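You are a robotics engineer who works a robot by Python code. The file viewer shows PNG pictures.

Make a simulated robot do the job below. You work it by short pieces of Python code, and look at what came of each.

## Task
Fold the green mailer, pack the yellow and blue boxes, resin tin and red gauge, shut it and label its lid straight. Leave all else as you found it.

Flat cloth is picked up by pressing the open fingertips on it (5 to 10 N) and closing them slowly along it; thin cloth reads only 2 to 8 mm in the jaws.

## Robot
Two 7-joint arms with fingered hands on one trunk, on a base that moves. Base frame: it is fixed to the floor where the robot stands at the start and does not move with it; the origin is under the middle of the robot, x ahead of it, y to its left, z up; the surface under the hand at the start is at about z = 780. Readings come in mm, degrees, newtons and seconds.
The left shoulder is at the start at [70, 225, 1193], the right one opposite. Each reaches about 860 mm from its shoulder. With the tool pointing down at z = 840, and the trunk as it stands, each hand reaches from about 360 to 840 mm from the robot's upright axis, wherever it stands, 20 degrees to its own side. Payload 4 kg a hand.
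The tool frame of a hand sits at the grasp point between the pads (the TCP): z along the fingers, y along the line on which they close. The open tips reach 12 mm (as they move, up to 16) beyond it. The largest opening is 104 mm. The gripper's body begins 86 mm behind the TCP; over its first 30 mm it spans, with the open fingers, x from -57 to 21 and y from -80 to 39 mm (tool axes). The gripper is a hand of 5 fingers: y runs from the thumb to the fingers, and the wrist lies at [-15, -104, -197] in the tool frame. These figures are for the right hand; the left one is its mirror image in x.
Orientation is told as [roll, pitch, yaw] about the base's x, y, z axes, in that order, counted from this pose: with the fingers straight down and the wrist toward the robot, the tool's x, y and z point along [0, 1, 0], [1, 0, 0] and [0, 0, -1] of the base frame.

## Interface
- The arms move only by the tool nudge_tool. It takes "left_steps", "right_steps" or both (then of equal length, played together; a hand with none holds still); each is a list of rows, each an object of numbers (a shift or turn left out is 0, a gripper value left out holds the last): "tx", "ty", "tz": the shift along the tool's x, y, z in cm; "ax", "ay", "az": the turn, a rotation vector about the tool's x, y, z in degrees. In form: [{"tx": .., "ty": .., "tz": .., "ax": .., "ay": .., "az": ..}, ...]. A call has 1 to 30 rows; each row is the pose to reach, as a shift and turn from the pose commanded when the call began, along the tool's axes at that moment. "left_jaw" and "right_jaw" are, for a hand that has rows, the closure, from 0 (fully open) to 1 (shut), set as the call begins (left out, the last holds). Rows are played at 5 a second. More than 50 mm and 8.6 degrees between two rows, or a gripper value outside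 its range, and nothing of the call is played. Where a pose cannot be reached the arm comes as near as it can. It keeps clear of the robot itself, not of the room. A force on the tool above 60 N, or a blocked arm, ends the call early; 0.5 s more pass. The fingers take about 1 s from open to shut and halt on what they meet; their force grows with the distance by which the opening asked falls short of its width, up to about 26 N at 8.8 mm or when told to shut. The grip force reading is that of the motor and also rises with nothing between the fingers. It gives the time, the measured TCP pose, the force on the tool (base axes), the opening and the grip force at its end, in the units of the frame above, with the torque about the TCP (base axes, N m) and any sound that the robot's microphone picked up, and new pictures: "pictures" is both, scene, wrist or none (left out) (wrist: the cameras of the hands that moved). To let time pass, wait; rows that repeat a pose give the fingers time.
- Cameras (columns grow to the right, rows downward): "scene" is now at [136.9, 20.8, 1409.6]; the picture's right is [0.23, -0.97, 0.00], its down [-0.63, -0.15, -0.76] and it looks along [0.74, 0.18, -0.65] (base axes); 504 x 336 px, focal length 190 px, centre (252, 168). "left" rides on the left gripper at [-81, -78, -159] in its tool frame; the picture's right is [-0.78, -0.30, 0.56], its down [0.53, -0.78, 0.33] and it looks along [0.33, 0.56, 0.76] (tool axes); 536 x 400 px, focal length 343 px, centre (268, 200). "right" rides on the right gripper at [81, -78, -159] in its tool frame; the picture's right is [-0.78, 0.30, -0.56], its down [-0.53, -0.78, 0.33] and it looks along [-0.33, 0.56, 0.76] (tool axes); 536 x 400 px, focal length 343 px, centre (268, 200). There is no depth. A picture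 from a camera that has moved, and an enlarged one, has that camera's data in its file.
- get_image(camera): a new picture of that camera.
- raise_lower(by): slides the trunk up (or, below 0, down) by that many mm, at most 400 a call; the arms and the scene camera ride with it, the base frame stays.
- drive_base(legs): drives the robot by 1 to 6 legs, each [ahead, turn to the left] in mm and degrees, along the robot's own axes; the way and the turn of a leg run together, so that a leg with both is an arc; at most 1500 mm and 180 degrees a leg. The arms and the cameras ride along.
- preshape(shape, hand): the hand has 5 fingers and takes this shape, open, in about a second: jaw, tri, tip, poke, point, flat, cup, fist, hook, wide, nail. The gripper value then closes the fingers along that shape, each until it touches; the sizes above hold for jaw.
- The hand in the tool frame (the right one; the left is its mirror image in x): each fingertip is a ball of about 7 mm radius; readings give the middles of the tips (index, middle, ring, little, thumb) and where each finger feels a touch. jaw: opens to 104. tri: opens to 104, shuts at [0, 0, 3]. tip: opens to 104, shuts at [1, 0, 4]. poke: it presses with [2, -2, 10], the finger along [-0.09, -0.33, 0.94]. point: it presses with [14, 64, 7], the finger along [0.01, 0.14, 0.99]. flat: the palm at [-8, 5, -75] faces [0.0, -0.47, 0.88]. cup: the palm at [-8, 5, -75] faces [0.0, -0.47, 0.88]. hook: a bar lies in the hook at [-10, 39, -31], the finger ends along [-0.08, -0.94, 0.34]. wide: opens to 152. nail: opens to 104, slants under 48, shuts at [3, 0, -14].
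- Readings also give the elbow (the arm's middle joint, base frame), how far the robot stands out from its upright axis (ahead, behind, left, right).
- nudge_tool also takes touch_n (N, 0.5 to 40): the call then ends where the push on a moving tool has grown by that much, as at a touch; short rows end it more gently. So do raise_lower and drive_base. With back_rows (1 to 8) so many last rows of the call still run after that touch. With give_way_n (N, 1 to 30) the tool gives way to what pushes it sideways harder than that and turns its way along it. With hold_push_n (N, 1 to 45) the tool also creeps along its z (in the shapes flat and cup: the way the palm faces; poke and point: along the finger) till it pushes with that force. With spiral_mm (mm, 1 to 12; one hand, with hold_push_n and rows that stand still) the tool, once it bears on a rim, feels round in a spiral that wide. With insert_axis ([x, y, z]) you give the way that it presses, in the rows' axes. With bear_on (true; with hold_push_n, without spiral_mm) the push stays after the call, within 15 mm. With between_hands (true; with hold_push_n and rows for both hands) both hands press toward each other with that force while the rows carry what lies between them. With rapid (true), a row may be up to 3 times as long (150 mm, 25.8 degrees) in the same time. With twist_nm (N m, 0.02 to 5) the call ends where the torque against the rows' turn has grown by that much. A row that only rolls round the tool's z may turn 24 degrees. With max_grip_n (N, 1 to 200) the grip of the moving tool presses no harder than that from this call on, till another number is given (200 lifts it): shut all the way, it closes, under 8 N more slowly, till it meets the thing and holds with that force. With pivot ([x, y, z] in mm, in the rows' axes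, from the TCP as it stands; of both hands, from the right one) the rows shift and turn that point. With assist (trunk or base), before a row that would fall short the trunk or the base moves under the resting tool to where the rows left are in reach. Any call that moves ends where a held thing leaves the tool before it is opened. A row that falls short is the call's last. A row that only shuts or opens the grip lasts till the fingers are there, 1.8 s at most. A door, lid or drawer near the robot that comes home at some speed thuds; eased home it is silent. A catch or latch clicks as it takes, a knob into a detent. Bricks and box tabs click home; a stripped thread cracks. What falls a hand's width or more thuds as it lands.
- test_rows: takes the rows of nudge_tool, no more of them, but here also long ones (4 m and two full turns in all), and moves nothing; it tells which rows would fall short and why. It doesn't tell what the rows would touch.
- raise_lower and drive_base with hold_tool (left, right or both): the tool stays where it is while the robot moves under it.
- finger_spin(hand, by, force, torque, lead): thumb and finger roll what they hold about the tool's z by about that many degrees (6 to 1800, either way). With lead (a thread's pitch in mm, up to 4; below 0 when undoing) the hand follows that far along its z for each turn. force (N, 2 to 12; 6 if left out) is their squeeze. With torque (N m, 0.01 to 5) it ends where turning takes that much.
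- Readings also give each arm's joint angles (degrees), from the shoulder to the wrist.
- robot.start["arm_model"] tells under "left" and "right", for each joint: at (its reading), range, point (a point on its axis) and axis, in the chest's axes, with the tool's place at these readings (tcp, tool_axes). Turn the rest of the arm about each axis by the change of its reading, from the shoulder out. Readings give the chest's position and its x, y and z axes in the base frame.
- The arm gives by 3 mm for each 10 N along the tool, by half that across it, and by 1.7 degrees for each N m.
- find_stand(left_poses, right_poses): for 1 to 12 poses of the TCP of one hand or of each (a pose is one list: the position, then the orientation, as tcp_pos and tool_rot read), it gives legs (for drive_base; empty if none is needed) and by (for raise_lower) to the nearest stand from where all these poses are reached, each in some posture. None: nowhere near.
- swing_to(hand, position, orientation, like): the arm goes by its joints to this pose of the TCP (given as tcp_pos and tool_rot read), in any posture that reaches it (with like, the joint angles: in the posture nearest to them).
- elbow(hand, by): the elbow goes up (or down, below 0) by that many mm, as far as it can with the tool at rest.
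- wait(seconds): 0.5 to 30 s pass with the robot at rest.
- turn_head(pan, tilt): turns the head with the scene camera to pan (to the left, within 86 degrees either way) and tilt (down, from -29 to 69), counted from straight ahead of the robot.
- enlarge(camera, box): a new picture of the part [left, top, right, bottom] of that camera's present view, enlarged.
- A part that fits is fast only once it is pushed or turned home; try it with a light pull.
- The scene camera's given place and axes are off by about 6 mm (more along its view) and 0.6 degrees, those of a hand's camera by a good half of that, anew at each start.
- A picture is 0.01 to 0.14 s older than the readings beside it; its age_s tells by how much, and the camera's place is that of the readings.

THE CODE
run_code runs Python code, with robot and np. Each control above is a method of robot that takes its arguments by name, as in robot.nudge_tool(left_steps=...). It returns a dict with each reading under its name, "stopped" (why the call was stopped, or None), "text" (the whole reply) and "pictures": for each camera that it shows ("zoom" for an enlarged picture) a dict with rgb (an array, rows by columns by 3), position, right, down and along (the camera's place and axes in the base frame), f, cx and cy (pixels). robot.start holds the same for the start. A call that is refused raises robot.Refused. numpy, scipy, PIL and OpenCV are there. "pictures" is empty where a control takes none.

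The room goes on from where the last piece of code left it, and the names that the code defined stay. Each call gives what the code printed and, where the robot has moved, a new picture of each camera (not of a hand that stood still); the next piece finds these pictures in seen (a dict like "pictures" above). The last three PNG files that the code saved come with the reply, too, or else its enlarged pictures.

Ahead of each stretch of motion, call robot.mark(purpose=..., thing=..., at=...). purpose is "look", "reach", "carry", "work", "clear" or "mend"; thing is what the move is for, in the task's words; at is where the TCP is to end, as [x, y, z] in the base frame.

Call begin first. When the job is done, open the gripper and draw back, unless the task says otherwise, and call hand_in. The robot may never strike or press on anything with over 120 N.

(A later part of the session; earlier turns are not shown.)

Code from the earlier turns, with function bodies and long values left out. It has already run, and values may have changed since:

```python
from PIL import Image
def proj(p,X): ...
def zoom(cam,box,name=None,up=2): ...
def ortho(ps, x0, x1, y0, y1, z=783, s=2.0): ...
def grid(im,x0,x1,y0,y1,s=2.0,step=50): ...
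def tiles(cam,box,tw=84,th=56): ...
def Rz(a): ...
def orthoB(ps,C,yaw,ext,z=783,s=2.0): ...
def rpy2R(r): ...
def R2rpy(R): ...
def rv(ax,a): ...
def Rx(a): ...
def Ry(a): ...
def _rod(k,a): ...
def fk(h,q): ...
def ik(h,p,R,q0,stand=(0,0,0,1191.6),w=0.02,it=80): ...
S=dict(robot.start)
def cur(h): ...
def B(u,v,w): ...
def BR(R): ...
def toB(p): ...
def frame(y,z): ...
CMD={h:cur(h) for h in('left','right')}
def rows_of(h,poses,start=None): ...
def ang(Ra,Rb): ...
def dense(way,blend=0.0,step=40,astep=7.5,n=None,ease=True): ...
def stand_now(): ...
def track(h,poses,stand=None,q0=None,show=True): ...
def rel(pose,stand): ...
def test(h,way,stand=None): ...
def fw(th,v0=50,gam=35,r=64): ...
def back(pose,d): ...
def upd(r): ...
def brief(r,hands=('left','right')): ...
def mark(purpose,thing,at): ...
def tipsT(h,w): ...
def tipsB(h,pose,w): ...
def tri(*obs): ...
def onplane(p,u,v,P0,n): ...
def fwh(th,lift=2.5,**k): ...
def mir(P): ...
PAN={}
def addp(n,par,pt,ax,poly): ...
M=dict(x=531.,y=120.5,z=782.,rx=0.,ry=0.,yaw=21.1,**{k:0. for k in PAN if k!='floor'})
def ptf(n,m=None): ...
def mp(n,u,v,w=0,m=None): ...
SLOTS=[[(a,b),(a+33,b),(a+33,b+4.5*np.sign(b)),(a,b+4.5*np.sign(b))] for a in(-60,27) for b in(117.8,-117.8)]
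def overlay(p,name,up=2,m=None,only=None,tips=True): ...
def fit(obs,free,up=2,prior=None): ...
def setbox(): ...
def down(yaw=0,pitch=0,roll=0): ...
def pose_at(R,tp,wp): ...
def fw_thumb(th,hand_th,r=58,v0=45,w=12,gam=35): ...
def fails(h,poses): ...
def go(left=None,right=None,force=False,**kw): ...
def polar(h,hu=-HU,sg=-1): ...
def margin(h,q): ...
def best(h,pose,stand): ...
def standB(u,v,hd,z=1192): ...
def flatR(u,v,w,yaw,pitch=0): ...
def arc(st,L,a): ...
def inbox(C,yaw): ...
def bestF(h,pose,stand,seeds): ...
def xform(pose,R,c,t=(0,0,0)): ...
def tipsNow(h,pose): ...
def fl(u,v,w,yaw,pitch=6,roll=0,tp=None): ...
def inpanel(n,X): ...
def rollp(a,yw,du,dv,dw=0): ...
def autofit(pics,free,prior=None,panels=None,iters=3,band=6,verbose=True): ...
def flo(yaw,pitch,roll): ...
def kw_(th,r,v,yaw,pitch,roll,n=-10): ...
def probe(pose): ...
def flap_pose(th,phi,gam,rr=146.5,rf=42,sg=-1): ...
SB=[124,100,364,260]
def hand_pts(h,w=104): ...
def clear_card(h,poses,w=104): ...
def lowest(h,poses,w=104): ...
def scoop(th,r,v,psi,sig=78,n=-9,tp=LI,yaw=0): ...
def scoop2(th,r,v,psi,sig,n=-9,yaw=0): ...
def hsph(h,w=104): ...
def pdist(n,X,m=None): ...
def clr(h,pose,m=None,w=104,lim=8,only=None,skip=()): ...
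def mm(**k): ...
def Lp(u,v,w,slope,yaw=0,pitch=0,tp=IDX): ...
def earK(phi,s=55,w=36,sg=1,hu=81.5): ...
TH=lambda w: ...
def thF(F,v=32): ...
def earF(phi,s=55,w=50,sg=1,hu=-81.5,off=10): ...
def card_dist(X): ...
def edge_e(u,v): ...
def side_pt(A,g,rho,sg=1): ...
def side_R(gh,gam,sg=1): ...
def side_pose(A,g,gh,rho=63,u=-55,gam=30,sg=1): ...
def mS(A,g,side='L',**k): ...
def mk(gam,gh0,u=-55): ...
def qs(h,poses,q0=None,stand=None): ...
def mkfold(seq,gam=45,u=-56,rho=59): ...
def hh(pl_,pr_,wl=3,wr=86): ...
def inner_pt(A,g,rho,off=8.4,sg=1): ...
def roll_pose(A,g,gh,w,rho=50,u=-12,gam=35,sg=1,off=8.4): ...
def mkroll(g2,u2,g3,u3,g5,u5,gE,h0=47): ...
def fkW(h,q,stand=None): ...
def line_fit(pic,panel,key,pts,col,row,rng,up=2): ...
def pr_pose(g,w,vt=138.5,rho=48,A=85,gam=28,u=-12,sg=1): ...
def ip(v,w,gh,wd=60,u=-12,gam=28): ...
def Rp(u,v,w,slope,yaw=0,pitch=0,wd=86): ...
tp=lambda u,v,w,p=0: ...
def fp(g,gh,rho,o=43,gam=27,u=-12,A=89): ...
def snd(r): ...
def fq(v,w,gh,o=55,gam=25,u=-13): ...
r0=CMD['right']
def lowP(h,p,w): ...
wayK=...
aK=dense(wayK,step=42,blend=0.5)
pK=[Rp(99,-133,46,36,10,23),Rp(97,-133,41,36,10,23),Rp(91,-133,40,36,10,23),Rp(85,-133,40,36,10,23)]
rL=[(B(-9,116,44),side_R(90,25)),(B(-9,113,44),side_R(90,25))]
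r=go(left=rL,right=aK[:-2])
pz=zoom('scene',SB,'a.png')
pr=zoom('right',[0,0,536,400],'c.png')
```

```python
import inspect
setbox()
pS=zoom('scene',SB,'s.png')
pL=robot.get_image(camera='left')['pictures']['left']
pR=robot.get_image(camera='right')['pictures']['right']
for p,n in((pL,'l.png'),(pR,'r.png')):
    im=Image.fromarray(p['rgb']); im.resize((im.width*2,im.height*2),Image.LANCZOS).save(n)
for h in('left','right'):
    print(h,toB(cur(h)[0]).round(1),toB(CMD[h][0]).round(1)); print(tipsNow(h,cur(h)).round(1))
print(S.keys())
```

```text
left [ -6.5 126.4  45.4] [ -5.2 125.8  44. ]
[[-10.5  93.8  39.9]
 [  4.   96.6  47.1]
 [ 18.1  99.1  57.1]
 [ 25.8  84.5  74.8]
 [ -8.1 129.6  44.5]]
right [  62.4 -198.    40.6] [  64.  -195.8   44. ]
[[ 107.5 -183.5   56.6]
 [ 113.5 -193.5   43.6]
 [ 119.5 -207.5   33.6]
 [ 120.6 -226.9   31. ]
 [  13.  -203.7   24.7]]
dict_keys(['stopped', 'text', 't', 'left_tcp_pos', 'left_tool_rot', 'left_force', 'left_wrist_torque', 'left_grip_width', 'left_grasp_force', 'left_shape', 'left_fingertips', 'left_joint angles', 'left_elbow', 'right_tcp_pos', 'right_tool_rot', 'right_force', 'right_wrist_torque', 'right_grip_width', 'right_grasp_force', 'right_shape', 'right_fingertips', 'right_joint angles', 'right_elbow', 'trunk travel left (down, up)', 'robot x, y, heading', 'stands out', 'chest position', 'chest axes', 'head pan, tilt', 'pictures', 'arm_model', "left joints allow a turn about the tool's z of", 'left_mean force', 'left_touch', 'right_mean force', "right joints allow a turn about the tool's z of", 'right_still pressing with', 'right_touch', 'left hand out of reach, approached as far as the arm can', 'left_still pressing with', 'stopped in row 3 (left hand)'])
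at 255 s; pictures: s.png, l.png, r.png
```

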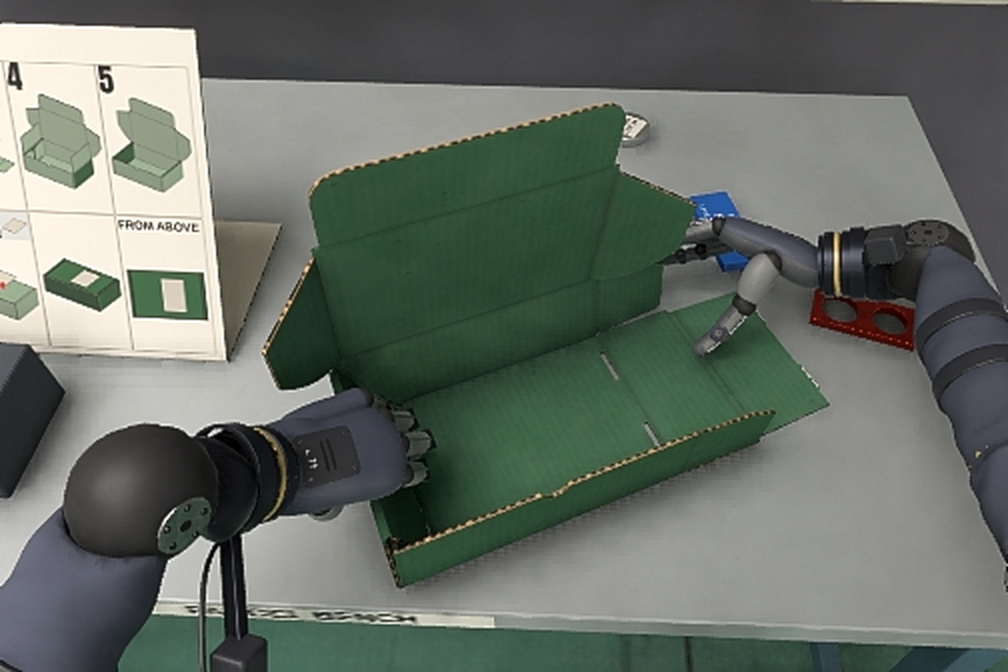

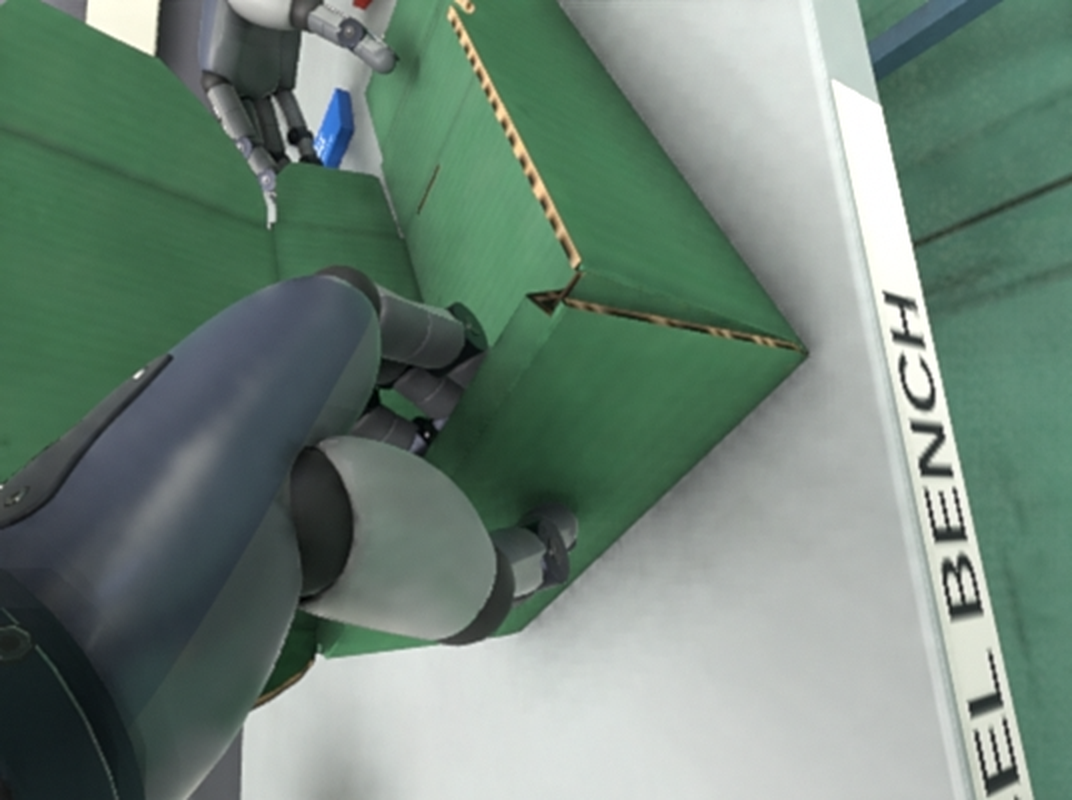

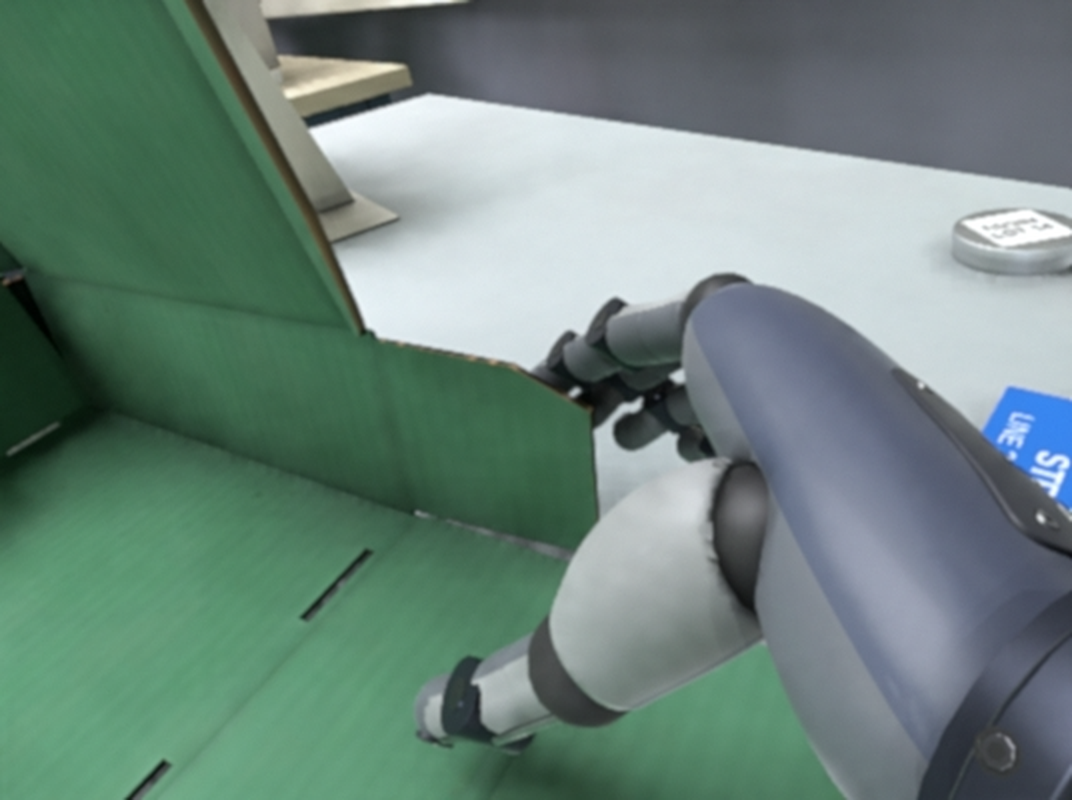

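```python
zR=zoom('right',[0,110,100,250],'r.png')
zL=zoom('left',[220,110,420,260],'l.png')
zS=zoom('scene',[190,170,260,250],'s.png')
print(zR['rgb'].shape,zL['rgb'].shape,zS['rgb'].shape)
print(S['text'])
```

```text
(400, 536, 3) (400, 536, 3) (336, 504, 3)
t: 255.5
left_tcp_pos: [456.6, 253.0, 826.0]
left_tool_rot: [24.9, -0.2, -52.7]
left_force: [0.7, 0.2, 0.1]
left_wrist_torque: [-0.02, -0.01, 0.01]
left_grip_width: 32.2
left_grasp_force: 26.0
left_shape: jaw
left_fingertips: [[-5.5, 32.6, 3.6], [10.7, 29.6, 3.2], [27.6, 26.9, 0.0], [42.3, 41.5, -12.6], [-1.8, -3.2, 0.1]]
left_touch: [[-6.7, 28.9, 5.3], [9.8, 24.8, 5.0], [25.7, 21.4, 2.3], -, [-0.3, 1.9, 0.6]]
left_joint angles: [10.9, 22.2, -31.1, 120.3, 32.1, -72.2, -43.4]
left_elbow: [63.0, 368.5, 892.6]
right_tcp_pos: [711.5, 40.8, 821.2]
right_tool_rot: [51.9, -15.9, 47.2]
right_force: [-0.8, -0.1, 0.2]
right_wrist_torque: [-0.02, -0.01, 0.02]
right_grip_width: 87.6
right_grasp_force: 0.0
right_shape: jaw
right_fingertips: [[6.5, 49.4, 4.2], [-10.9, 50.0, 4.1], [-28.4, 50.9, -1.0], [-41.9, 48.3, -14.9], [0.0, -52.2, 2.7]]
right_joint angles: [31.1, 24.2, -3.3, 52.0, 95.1, -75.3, -38.0]
right_elbow: [441.6, -223.7, 944.6]
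left joints allow a turn about the tool's z of: [230.0, -60.0]
right joints allow a turn about the tool's z of: [150.0, -20.0]
trunk travel left (down, up): [-688.0, 252.0]
robot x, y, heading: [75.9, -1.9, 24.5]
stands out: [680.0, 270.0, 414.0, 490.0]
chest position: [69.8, 0.3, 1192.8]
chest axes: [[0.9084, 0.4181, -0.0001], [-0.4181, 0.9084, 0.0001], [0.0002, -0.0001, 1.0]]
head pan, tilt: [-10.0, 48.1]
at 255 s; pictures: r.png, l.png, s.png
```

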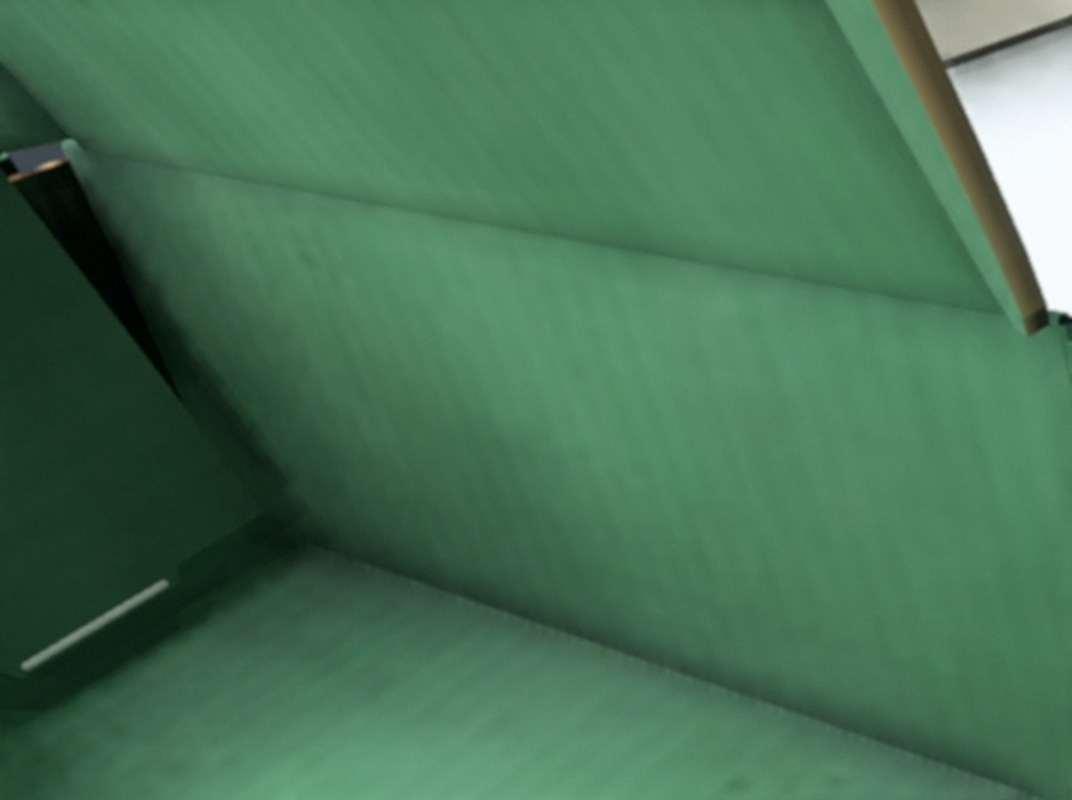

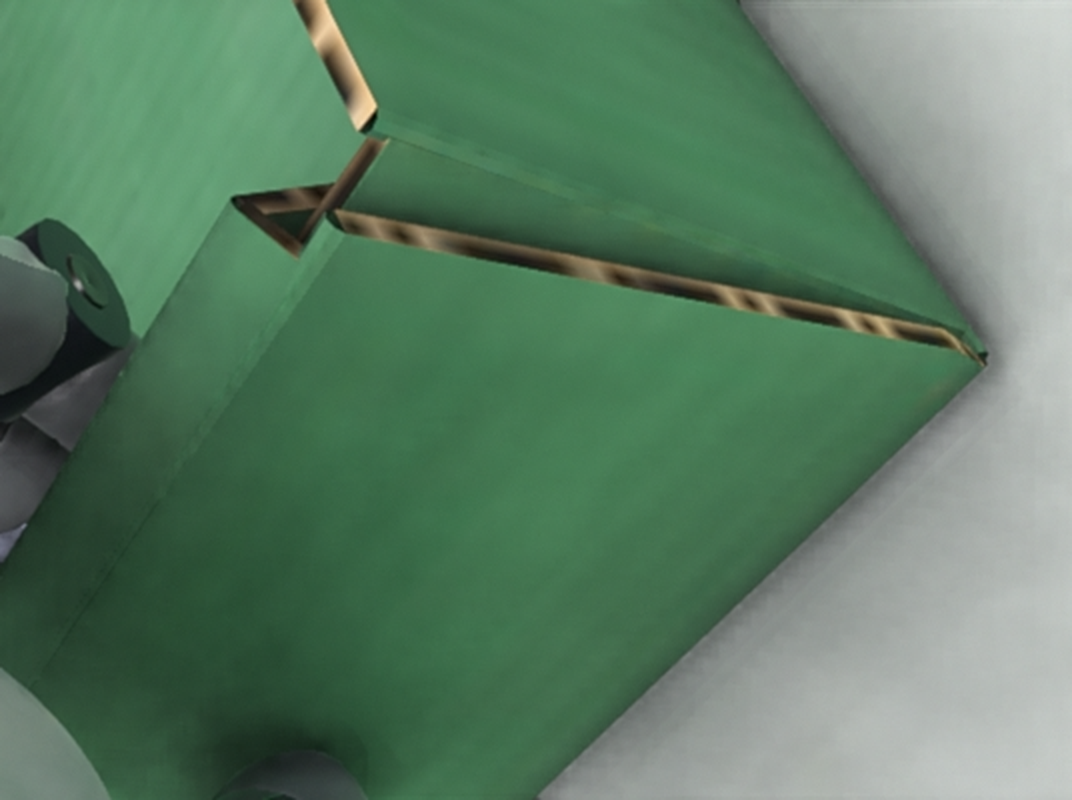

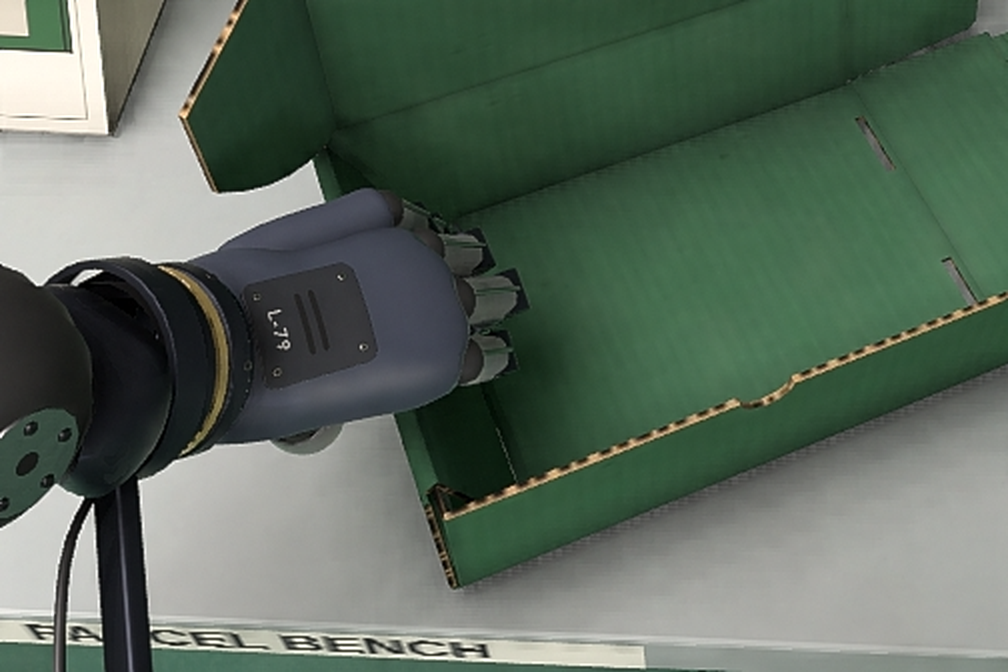

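```python
for n,P in PAN.items(): print(n,P['par'],np.round(P['pt'],1) if P.get('pt') is not None else None,P.get('ax'),[(round(a,1),round(b,1)) for a,b,_ in P['poly']][:14])
print(SLOTS)
overlay(zR,'r.png');overlay(zL,'l.png');overlay(zS,'s.png')
```

```text
floor None [0. 0. 0.] [1. 0. 0.] [(np.float64(-81.5), np.float64(-126.0)), (np.float64(-81.5), np.float64(126.0)), (np.float64(81.5), np.float64(126.0)), (np.float64(81.5), np.float64(-126.0))]
F floor [-81.5   0.    0. ] [0. 1. 0.] [(np.float64(-81.5), np.float64(-123.5)), (np.float64(-158.5), np.float64(-123.5)), (np.float64(-158.5), np.float64(-11.0)), (np.float64(-147.5), np.float64(0.0)), (np.float64(-158.5), np.float64(11.0)), (np.float64(-158.5), np.float64(123.5)), (np.float64(-81.5), np.float64(123.5))]
K floor [81.5  0.   0. ] [ 0. -1.  0.] [(np.float64(81.5), np.float64(-123.5)), (np.float64(158.5), np.float64(-123.5)), (np.float64(158.5), np.float64(123.5)), (np.float64(81.5), np.float64(123.5))]
lid K [158.5   0.    0. ] [ 0. -1.  0.] [(np.float64(158.5), np.float64(-115.5)), (np.float64(318.0), np.float64(-115.5)), (np.float64(318.0), np.float64(115.5)), (np.float64(158.5), np.float64(115.5))]
tuck lid [318.   0.   0.] [ 0. -1.  0.] [(np.float64(318.0), np.float64(-110.0)), (np.float64(368.0), np.float64(-110.0)), (np.float64(382.0), np.float64(-104.0)), (np.float64(388.0), np.float64(-90.0)), (np.float64(388.0), np.float64(90.0)), (np.float64(382.0), np.float64(104.0)), (np.float64(368.0), np.float64(110.0)), (np.float64(318.0), np.float64(110.0))]
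eFL F [  0.  123.5   0. ] [1. 0. 0.] [(np.float64(-85.0), np.float64(123.5)), (np.float64(-85.0), np.float64(197.0)), (np.float64(-88.0), np.float64(200.0)), (np.float64(-140.0), np.float64(200.0)), (np.float64(-152.5), np.float64(175.0)), (np.float64(-156.5), np.float64(123.5))]
eKL K [  0.  123.5   0. ] [1. 0. 0.] [(np.float64(85.0), np.float64(123.5)), (np.float64(85.0), np.float64(197.0)), (np.float64(88.0), np.float64(200.0)), (np.float64(140.0), np.float64(200.0)), (np.float64(152.5), np.float64(175.0)), (np.float64(156.5), np.float64(123.5))]
dL lid [  0.  115.5   0. ] [1. 0. 0.] [(np.float64(160.0), np.float64(115.5)), (np.float64(162.0), np.float64(128.0)), (np.float64(175.0), np.float64(149.0)), (np.float64(197.0), np.float64(167.0)), (np.float64(227.0), np.float64(183.0)), (np.float64(287.5), np.float64(183.0)), (np.float64(310.0), np.float64(115.5))]
oL floor [  0. 126.   0.] [1. 0. 0.] [(np.float64(-83.0), np.float64(126.0)), (np.float64(-83.0), np.float64(203.5)), (np.float64(83.0), np.float64(203.5)), (np.float64(83.0), np.float64(126.0))]
sL oL [  0.  203.5   0. ] [1. 0. 0.] [(np.float64(-78.5), np.float64(203.5)), (np.float64(-78.5), np.float64(210.0)), (np.float64(78.5), np.float64(210.0)), (np.float64(78.5), np.float64(203.5))]
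iL sL [  0. 210.   0.] [1. 0. 0.] [(np.float64(-78.5), np.float64(210.0)), (np.float64(-76.0), np.float64(285.0)), (np.float64(-58.0), np.float64(285.0)), (np.float64(-57.0), np.float64(288.0)), (np.float64(-29.0), np.float64(288.0)), (np.float64(-28.0), np.float64(285.0)), (np.float64(28.0), np.float64(285.0)), (np.float64(29.0), np.float64(288.0)), (np.float64(57.0), np.float64(288.0)), (np.float64(58.0), np.float64(285.0)), (np.float64(76.0), np.float64(285.0)), (np.float64(78.5), np.float64(210.0))]
eFR F [   0.  -123.5    0. ] [-1.  0.  0.] [(np.float64(-85.0), np.float64(-123.5)), (np.float64(-85.0), np.float64(-197.0)), (np.float64(-88.0), np.float64(-200.0)), (np.float64(-140.0), np.float64(-200.0)), (np.float64(-152.5), np.float64(-175.0)), (np.float64(-156.5), np.float64(-123.5))]
eKR K [   0.  -123.5    0. ] [-1.  0.  0.] [(np.float64(85.0), np.float64(-123.5)), (np.float64(85.0), np.float64(-197.0)), (np.float64(88.0), np.float64(-200.0)), (np.float64(140.0), np.float64(-200.0)), (np.float64(152.5), np.float64(-175.0)), (np.float64(156.5), np.float64(-123.5))]
dR lid [   0.  -115.5    0. ] [-1.  0.  0.] [(np.float64(160.0), np.float64(-115.5)), (np.float64(162.0), np.float64(-128.0)), (np.float64(175.0), np.float64(-149.0)), (np.float64(197.0), np.float64(-167.0)), (np.float64(227.0), np.float64(-183.0)), (np.float64(287.5), np.float64(-183.0)), (np.float64(310.0), np.float64(-115.5))]
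oR floor [   0. -126.    0.] [-1.  0.  0.] [(np.float64(-83.0), np.float64(-126.0)), (np.float64(-83.0), np.float64(-203.5)), (np.float64(83.0), np.float64(-203.5)), (np.float64(83.0), np.float64(-126.0))]
sR oR [   0.  -203.5    0. ] [-1.  0.  0.] [(np.float64(-78.5), np.float64(-203.5)), (np.float64(-78.5), np.float64(-210.0)), (np.float64(78.5), np.float64(-210.0)), (np.float64(78.5), np.float64(-203.5))]
iR sR [   0. -210.    0.] [-1.  0.  0.] [(np.float64(-78.5), np.float64(-210.0)), (np.float64(-76.0), np.float64(-285.0)), (np.float64(-58.0), np.float64(-285.0)), (np.float64(-57.0), np.float64(-288.0)), (np.float64(-29.0), np.float64(-288.0)), (np.float64(-28.0), np.float64(-285.0)), (np.float64(28.0), np.float64(-285.0)), (np.float64(29.0), np.float64(-288.0)), (np.float64(57.0), np.float64(-288.0)), (np.float64(58.0), np.float64(-285.0)), (np.float64(76.0), np.float64(-285.0)), (np.float64(78.5), np.float64(-210.0))]
[[(-60, 117.8), (-27, 117.8), (-27, np.float64(122.3)), (-60, np.float64(122.3))], [(-60, -117.8), (-27, -117.8), (-27, np.float64(-122.3)), (-60, np.float64(-122.3))], [(27, 117.8), (60, 117.8), (60, np.float64(122.3)), (27, np.float64(122.3))], [(27, -117.8), (60, -117.8), (60, np.float64(-122.3)), (27, np.float64(-122.3))]]
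at 255 s; pictures: r.png, l.png, s.png
```

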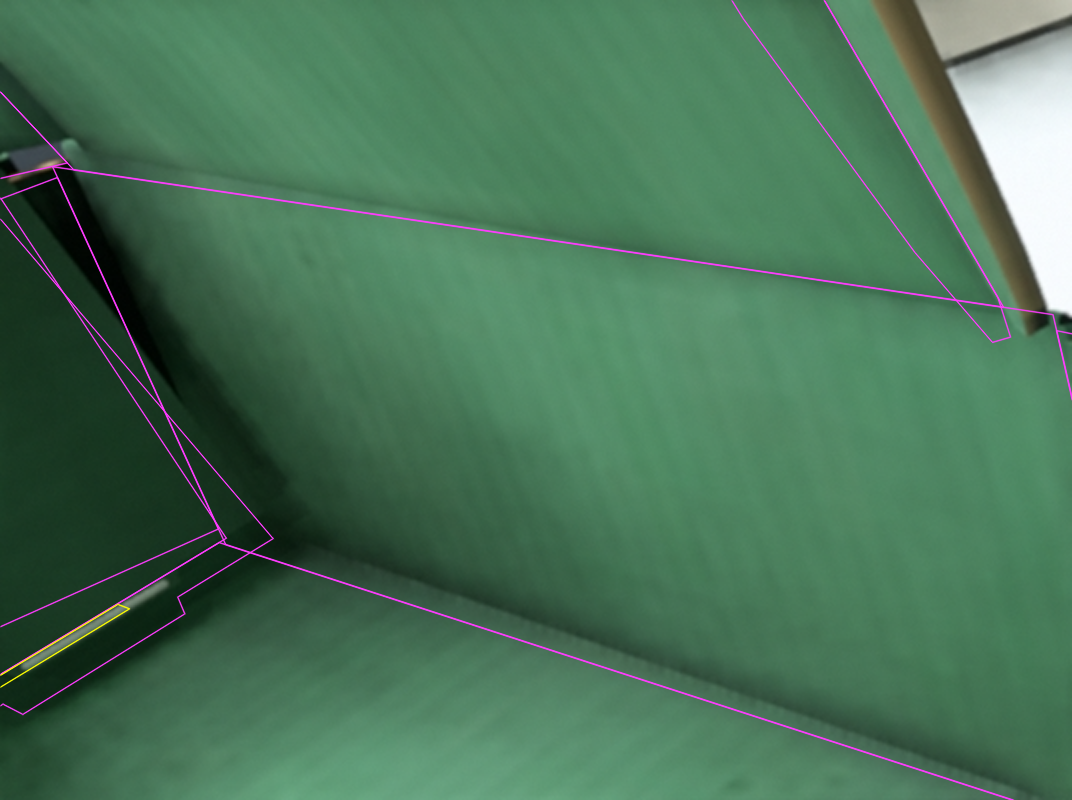

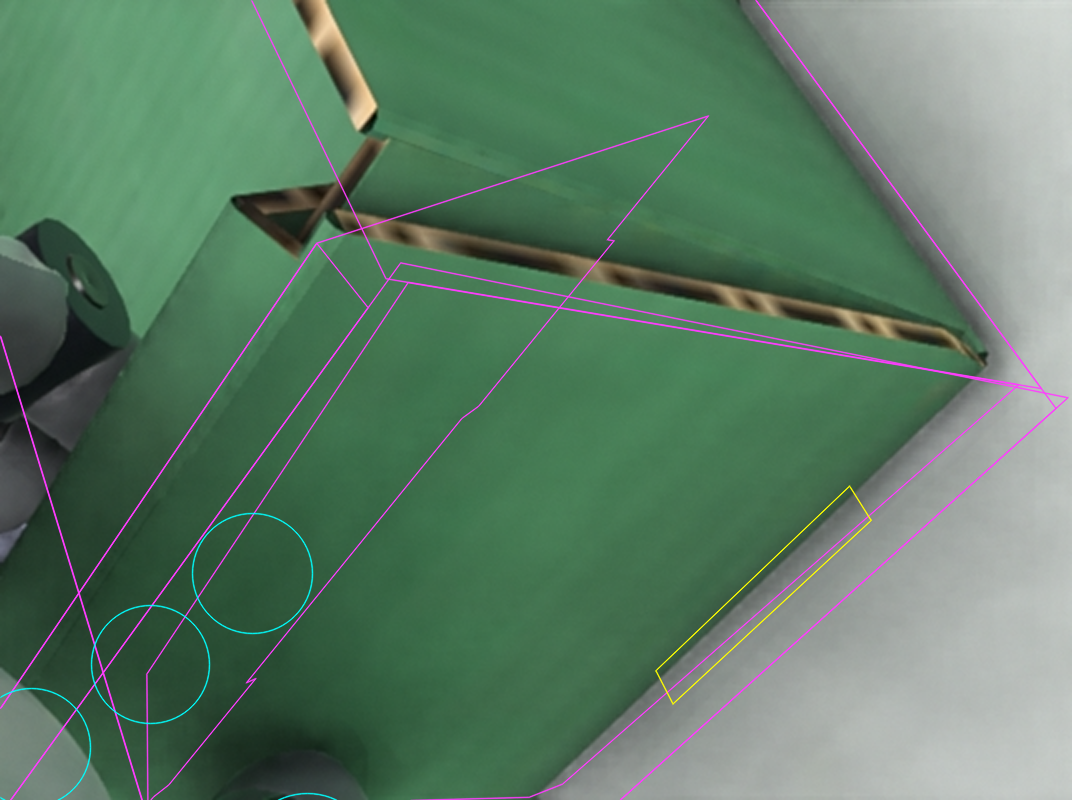

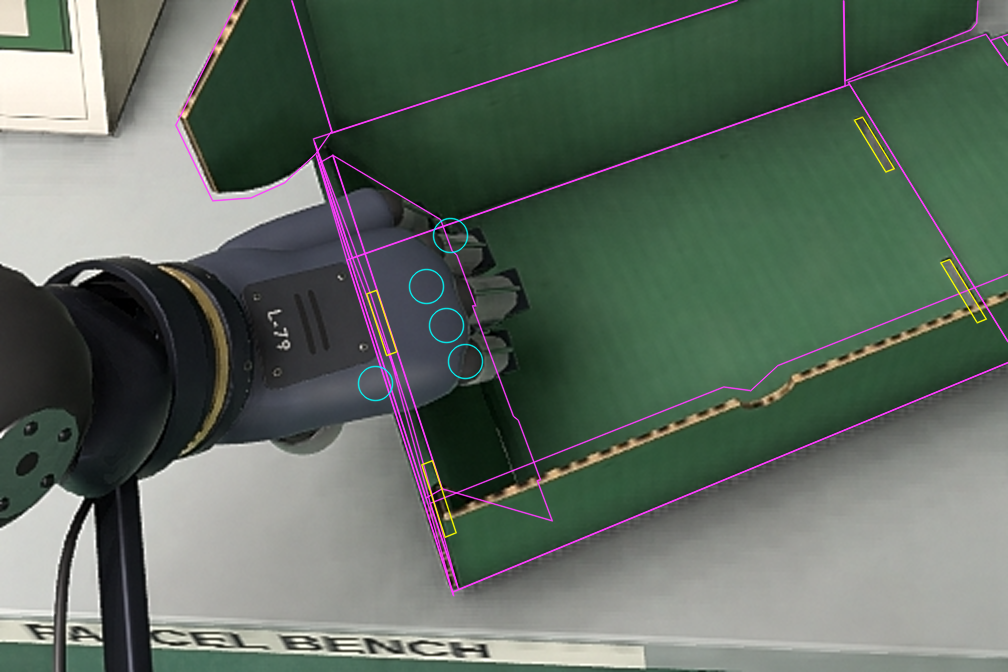

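```python
def rayB(p,c,r,up=2):
    o=np.array(p['position']);d=np.array(p['along'])+np.array(p['right'])*(c/up-p['cx'])/p['f']+np.array(p['down'])*(r/up-p['cy'])/p['f']
    O=toB(o);return O,toB(o+d)-O
def atB(p,c,r,ax,val):
    O,d=rayB(p,c,r);return (O+d*(val-O[ax])/d[ax]).round(1)
print('R tab ends');
for w in(2,5,8,12): print(w,atB(zR,25,667,2,w),atB(zR,167,582,2,w),'| S',atB(zS,497,430,2,w),atB(zS,515,483,2,w))
print('R rear wall top-left',atB(zR,70,147,1,123.5),atB(zR,70,147,1,115.5),'inner top corner',atB(zR,5,160,0,78.5),atB(zR,10,180,0,78.5),'floor corner',atB(zR,300,540,2,2.8),atB(zR,1040,795,2,2.8))
print('L bottom corner',atB(zL,985,362,2,0),atB(zL,985,362,2,5),atB(zL,985,362,2,10))
print('L outer top corner',atB(zL,332,217,0,-83),'strip inner',atB(zL,235,200,0,-78.5),'strip outer',atB(zL,300,252,0,-78.5),'front top',atB(zL,368,125,1,123.5))
```

```text
R tab ends
2 [ 41.8 121.7   2. ] [ 68.7 121.3   2. ] | S [-24.2  89.4   2. ] [-49.2  89.8   2. ]
5 [ 40.3 114.6   5. ] [ 66.7 114.2   5. ] | S [-25.8  89.6   5. ] [-50.6  90.    5. ]
8 [ 38.9 107.4   8. ] [ 64.8 107.1   8. ] | S [-27.3  89.7   8. ] [-52.   90.1   8. ]
12 [36.9 97.9 12. ] [62.2 97.6 12. ] | S [-29.4  89.9  12. ] [-53.9  90.3  12. ]
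R rear wall top-left [ 96.9 123.5  79.4] [ 94.2 115.5  81.3] inner top corner [78.5 97.4 87.6] [ 78.5 100.7  83.7] floor corner [ 86.8 103.8   2.8] [ 82.7 -97.9   2.8]
L bottom corner [-78.  116.6   0. ] [-80.2 119.4   5. ] [-82.4 122.3  10. ]
L outer top corner [-83.  120.7  83.3] strip inner [-78.5 115.   86.9] strip outer [-78.5 119.5  83. ] front top [-92.9 123.5  87.6]
at 255 s; pictures: none, as the robot has not moved
```

```python
obs=[(zL,'floor',(-82.5,125.5,-1),985,362),(zL,'oL',(-83,203.5,0),335,217),(zL,'sL',(-78.5,210,0),240,200),(zL,'F',(-158.5,122,0),367,122),
(zS,'floor',(-82.5,125.5,-1),455,587),(zS,'F',(-158.5,122,0),447,517),(zS,'floor',(60,-120,1.4),860,119),(zS,'floor',(27,-120,1.4),890,168),(zS,'floor',(-27,-120,1.4),949,259),
(zS,'F',(-158.5,11,0),740,402),(zS,'F',(-158.5,-11,0),793,379),(zS,'iL',(-29,288,0),497,430),
(pR,'floor',(60,-120,1.4),369,551),(pR,'floor',(27,-120,1.4),306,618),(pR,'floor',(-27,-120,1.4),167,763),(zR,'iL',(29,288,0),25,667),(zR,'iL',(57,288,0),167,582),(zR,'K',(158.5,122,0),70,147),(pR,'K',(158.5,-122,0),372,335)]
fit(obs,['x','y','z','yaw','rx','F','K','oL','sL','iL'],prior={'z':0.3})
for e in(90,95,100,105,110):
    m=mm(eFL=e);a=proj(zL,mp('eFL',-156.5,123.5,m=m))*2;b=proj(zL,mp('eFL',-155.5,136,m=m))*2;print(e,a.round(),((b-a)/abs((b-a)[0])*75).round())
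overlay(zR,'r.png');overlay(zL,'l.png');overlay(zS,'s.png')
```

```text
{'x': 542.3, 'y': 157.7, 'z': 784.0, 'yaw': 38.2, 'rx': 1.1, 'F': 82.9, 'K': 81.7, 'oL': 92.5, 'sL': 43.6, 'iL': 113.7} res mm [4.2 1.4 2.1 1.6 0.9 0.7 1.7 0.7 1.4 0.3 0.8 3.  1.4 1.5 2.6 5.2 2.  1.9 2.3]
90 [412. 160.] [-75. 100.]
95 [412. 160.] [-75.  87.]
100 [412. 160.] [-75.  76.]
105 [412. 160.] [-75.  65.]
110 [412. 160.] [-75.  55.]
at 255 s; pictures: r.png, l.png, s.png
```

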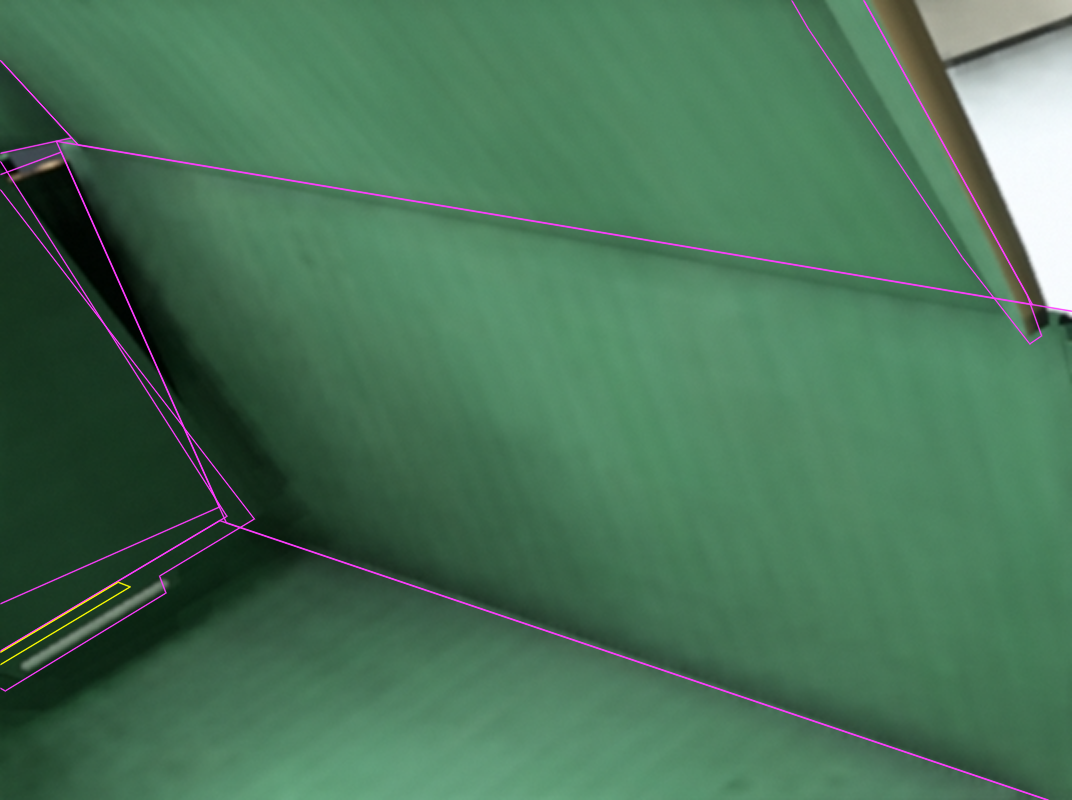

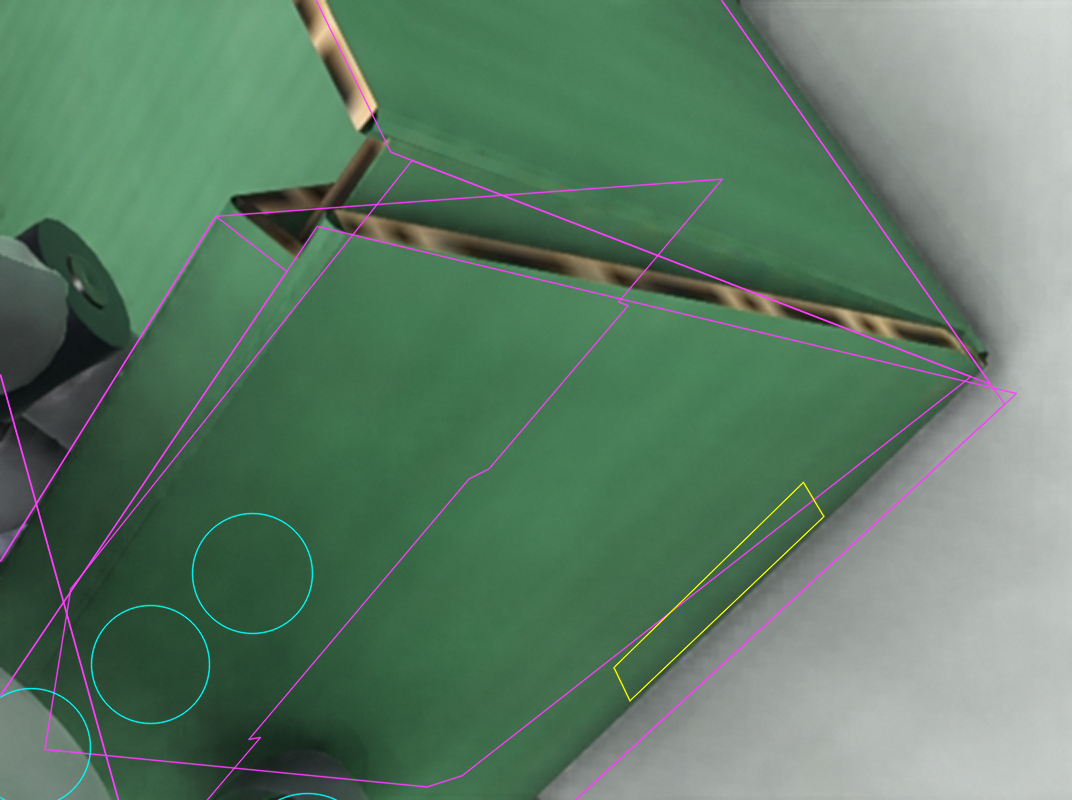

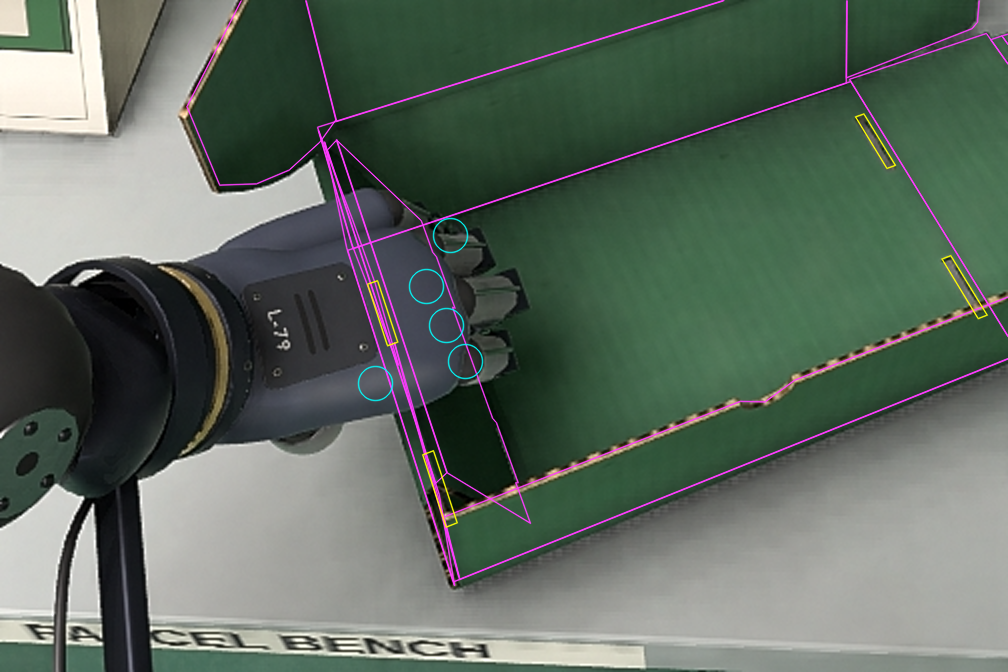

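```python
M.update(rx=0,z=782,x=541.0,y=157.7,eFL=98,eKL=98,oL=90); setbox()
print(toB(cur('left')[0]).round(1))
aK2=[Rp(107,-160,55,37,10,19),Rp(100,-134,52,36,10,21)]
pK=[Rp(99,-133,46,36,10,23),Rp(97,-133,41,36,10,23),Rp(91,-133,40,36,10,23),Rp(85,-133,40,36,10,23)]
for p in aK2+pK: print(tipsB('right',p,86).round(0).tolist(),clr('right',p,w=86))
Lt=(B(-7,130.5,41.5),side_R(82,25))
print(tipsNow('left',Lt).round(1))
print(fails('right',dense([CMD['right']]+aK2)+pK),fails('left',dense([CMD['left'],Lt])))
```

```text
[ -7.4 127.1  45.4]
[[107.0, -160.0, 55.0], [113.0, -168.0, 42.0], [119.0, -181.0, 31.0], [124.0, -202.0, 28.0], [16.0, -181.0, 18.0]] eKR:I1 0(153,-184)
[[100.0, -134.0, 52.0], [107.0, -142.0, 39.0], [113.0, -154.0, 28.0], [118.0, -175.0, 25.0], [10.0, -154.0, 12.0]] K:I 7(134,-133) eKR:M2 -9(147,-190) oR:T 2(10,-154) table:T 5
[[99.0, -133.0, 46.0], [106.0, -141.0, 33.0], [113.0, -153.0, 22.0], [118.0, -174.0, 19.0], [11.0, -153.0, 3.0]] K:I 6(128,-133) eKR:M2 -11(141,-189) oR:T -7(10,-152) table:T -4
[[97.0, -133.0, 41.0], [104.0, -141.0, 28.0], [111.0, -153.0, 17.0], [116.0, -174.0, 14.0], [9.0, -153.0, -2.0]] K:I 5(122,-133) eKR:I2 -11(142,-164) oR:T1 -9(7,-159) table:T -9
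[[91.0, -133.0, 40.0], [98.0, -141.0, 27.0], [105.0, -153.0, 16.0], [110.0, -174.0, 13.0], [3.0, -153.0, -3.0]] K:I 2(121,-132) eKR:M2 -9(131,-181) oR:T1 -9(1,-159) table:T -10
[[85.0, -133.0, 40.0], [92.0, -141.0, 27.0], [99.0, -153.0, 16.0], [104.0, -174.0, 13.0], [-3.0, -153.0, -3.0]] K:I 1(120,-132) eKR:M1 -10(122,-165) oR:T1 -9(-4,-159) table:T -10
[[-10.5  97.4  40.5]
 [  4.  101.4  47.2]
 [ 18.  105.5  56.8]
 [ 26.   93.5  76.3]
 [ -8.6 133.6  40.2]]
None None
at 255 s; pictures: scene
```

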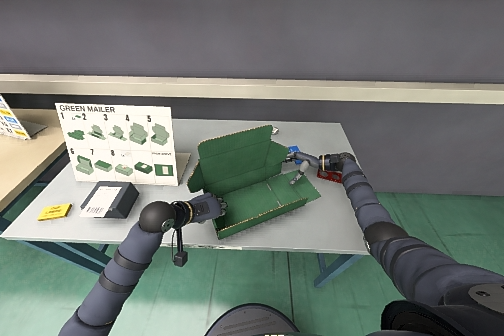

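```python
pK=[Rp(99,-133,46,36,10,22),Rp(97,-133,41.5,36,10,22),Rp(91,-133,41,36,10,22),Rp(85,-133,41,36,10,22)]
Rw=dense([CMD['right']]+aK2)+pK+[pK[-1]]
Lw=dense([CMD['left'],Lt],n=3)
mark('work','green mailer',Rw[-1][0])
r=go(left=Lw,right=Rw,max_grip_n=6);print(snd(r))
for h in('left','right'): print(h,tipsNow(h,cur(h)).round(0).tolist(),S.get(h+'_touch'))
pS=zoom('scene',SB,'s.png');pR=robot.get_image(camera='right')['pictures']['right'];pL=robot.get_image(camera='left')['pictures']['left']
def sv(p,n): im=Image.fromarray(p['rgb']); im.resize((im.width*2,im.height*2),Image.LANCZOS).save(n)
sv(pR,'r.png');sv(pL,'l.png')
```

```text
t 257.4 stopped: None
   left_force: [-0.2, -0.6, 2.0]
   left_wrist_torque: [-0.03, -0.02, -0.03]
   left_grip_width: 31.3
   left_grasp_force: 5.9
   left_fingertips: [[-5.9, 31.2, 4.3], [10.7, 30.9, 2.8], [27.6, 26.9, 0.0], [43.0, 39.9, -12.4], [-0.1, -6.8, 2.1]]
   left_touch: [[-5.8, 26.3, 5.2], -, [26.0, 21.1, 1.6], -, [-0.2, -1.3, 2.4]]
   left_joint angles: [5.8, 24.9, -27.1, 120.5, 38.4, -62.2, -46.4]
   right_force: [5.1, 2.9, 15.8]
   right_wrist_torque: [-0.34, 0.56, 0.02]
   right_grip_width: 83.4
   right_grasp_force: 0.3
   right_fingertips: [[6.5, 49.4, 4.2], [-10.9, 50.0, 4.1], [-28.4, 50.9, -1.0], [-41.9, 48.3, -14.9], [3.7, -42.7, 4.0]]
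   right_touch: [[11.9, 36.3, -45.5], -, -, -, [-1.5, -47.0, 11.6]]
   right_joint angles: [23.6, 20.2, -1.0, 58.5, 97.8, -73.5, -41.6]
   left joints allow a turn about the tool's z of: [240.0, -50.0]
   right joints allow a turn about the tool's z of: [170.0, -30.0]
   left tcpB [ -9.9 130.6  43. ] cmd err [-2.9  0.1  1.5] 0.4
   right tcpB [  42.  -148.2   25.9] cmd err [ 0.5 -1.5  6.5] 1.3
[]
left [[-14.0, 99.0, 41.0], [1.0, 100.0, 49.0], [15.0, 106.0, 58.0], [24.0, 95.0, 78.0], [-9.0, 137.0, 40.0]] [[-5.8, 26.3, 5.2], None, [26.0, 21.1, 1.6], None, [-0.2, -1.3, 2.4]]
right [[85.0, -134.0, 46.0], [93.0, -143.0, 33.0], [100.0, -156.0, 23.0], [101.0, -175.0, 19.0], [2.0, -149.0, 11.0]] [[11.9, 36.3, -45.5], None, None, None, [-1.5, -47.0, 11.6]]
at 257 s; pictures: scene, right, left, s.png, r.png, l.png
```

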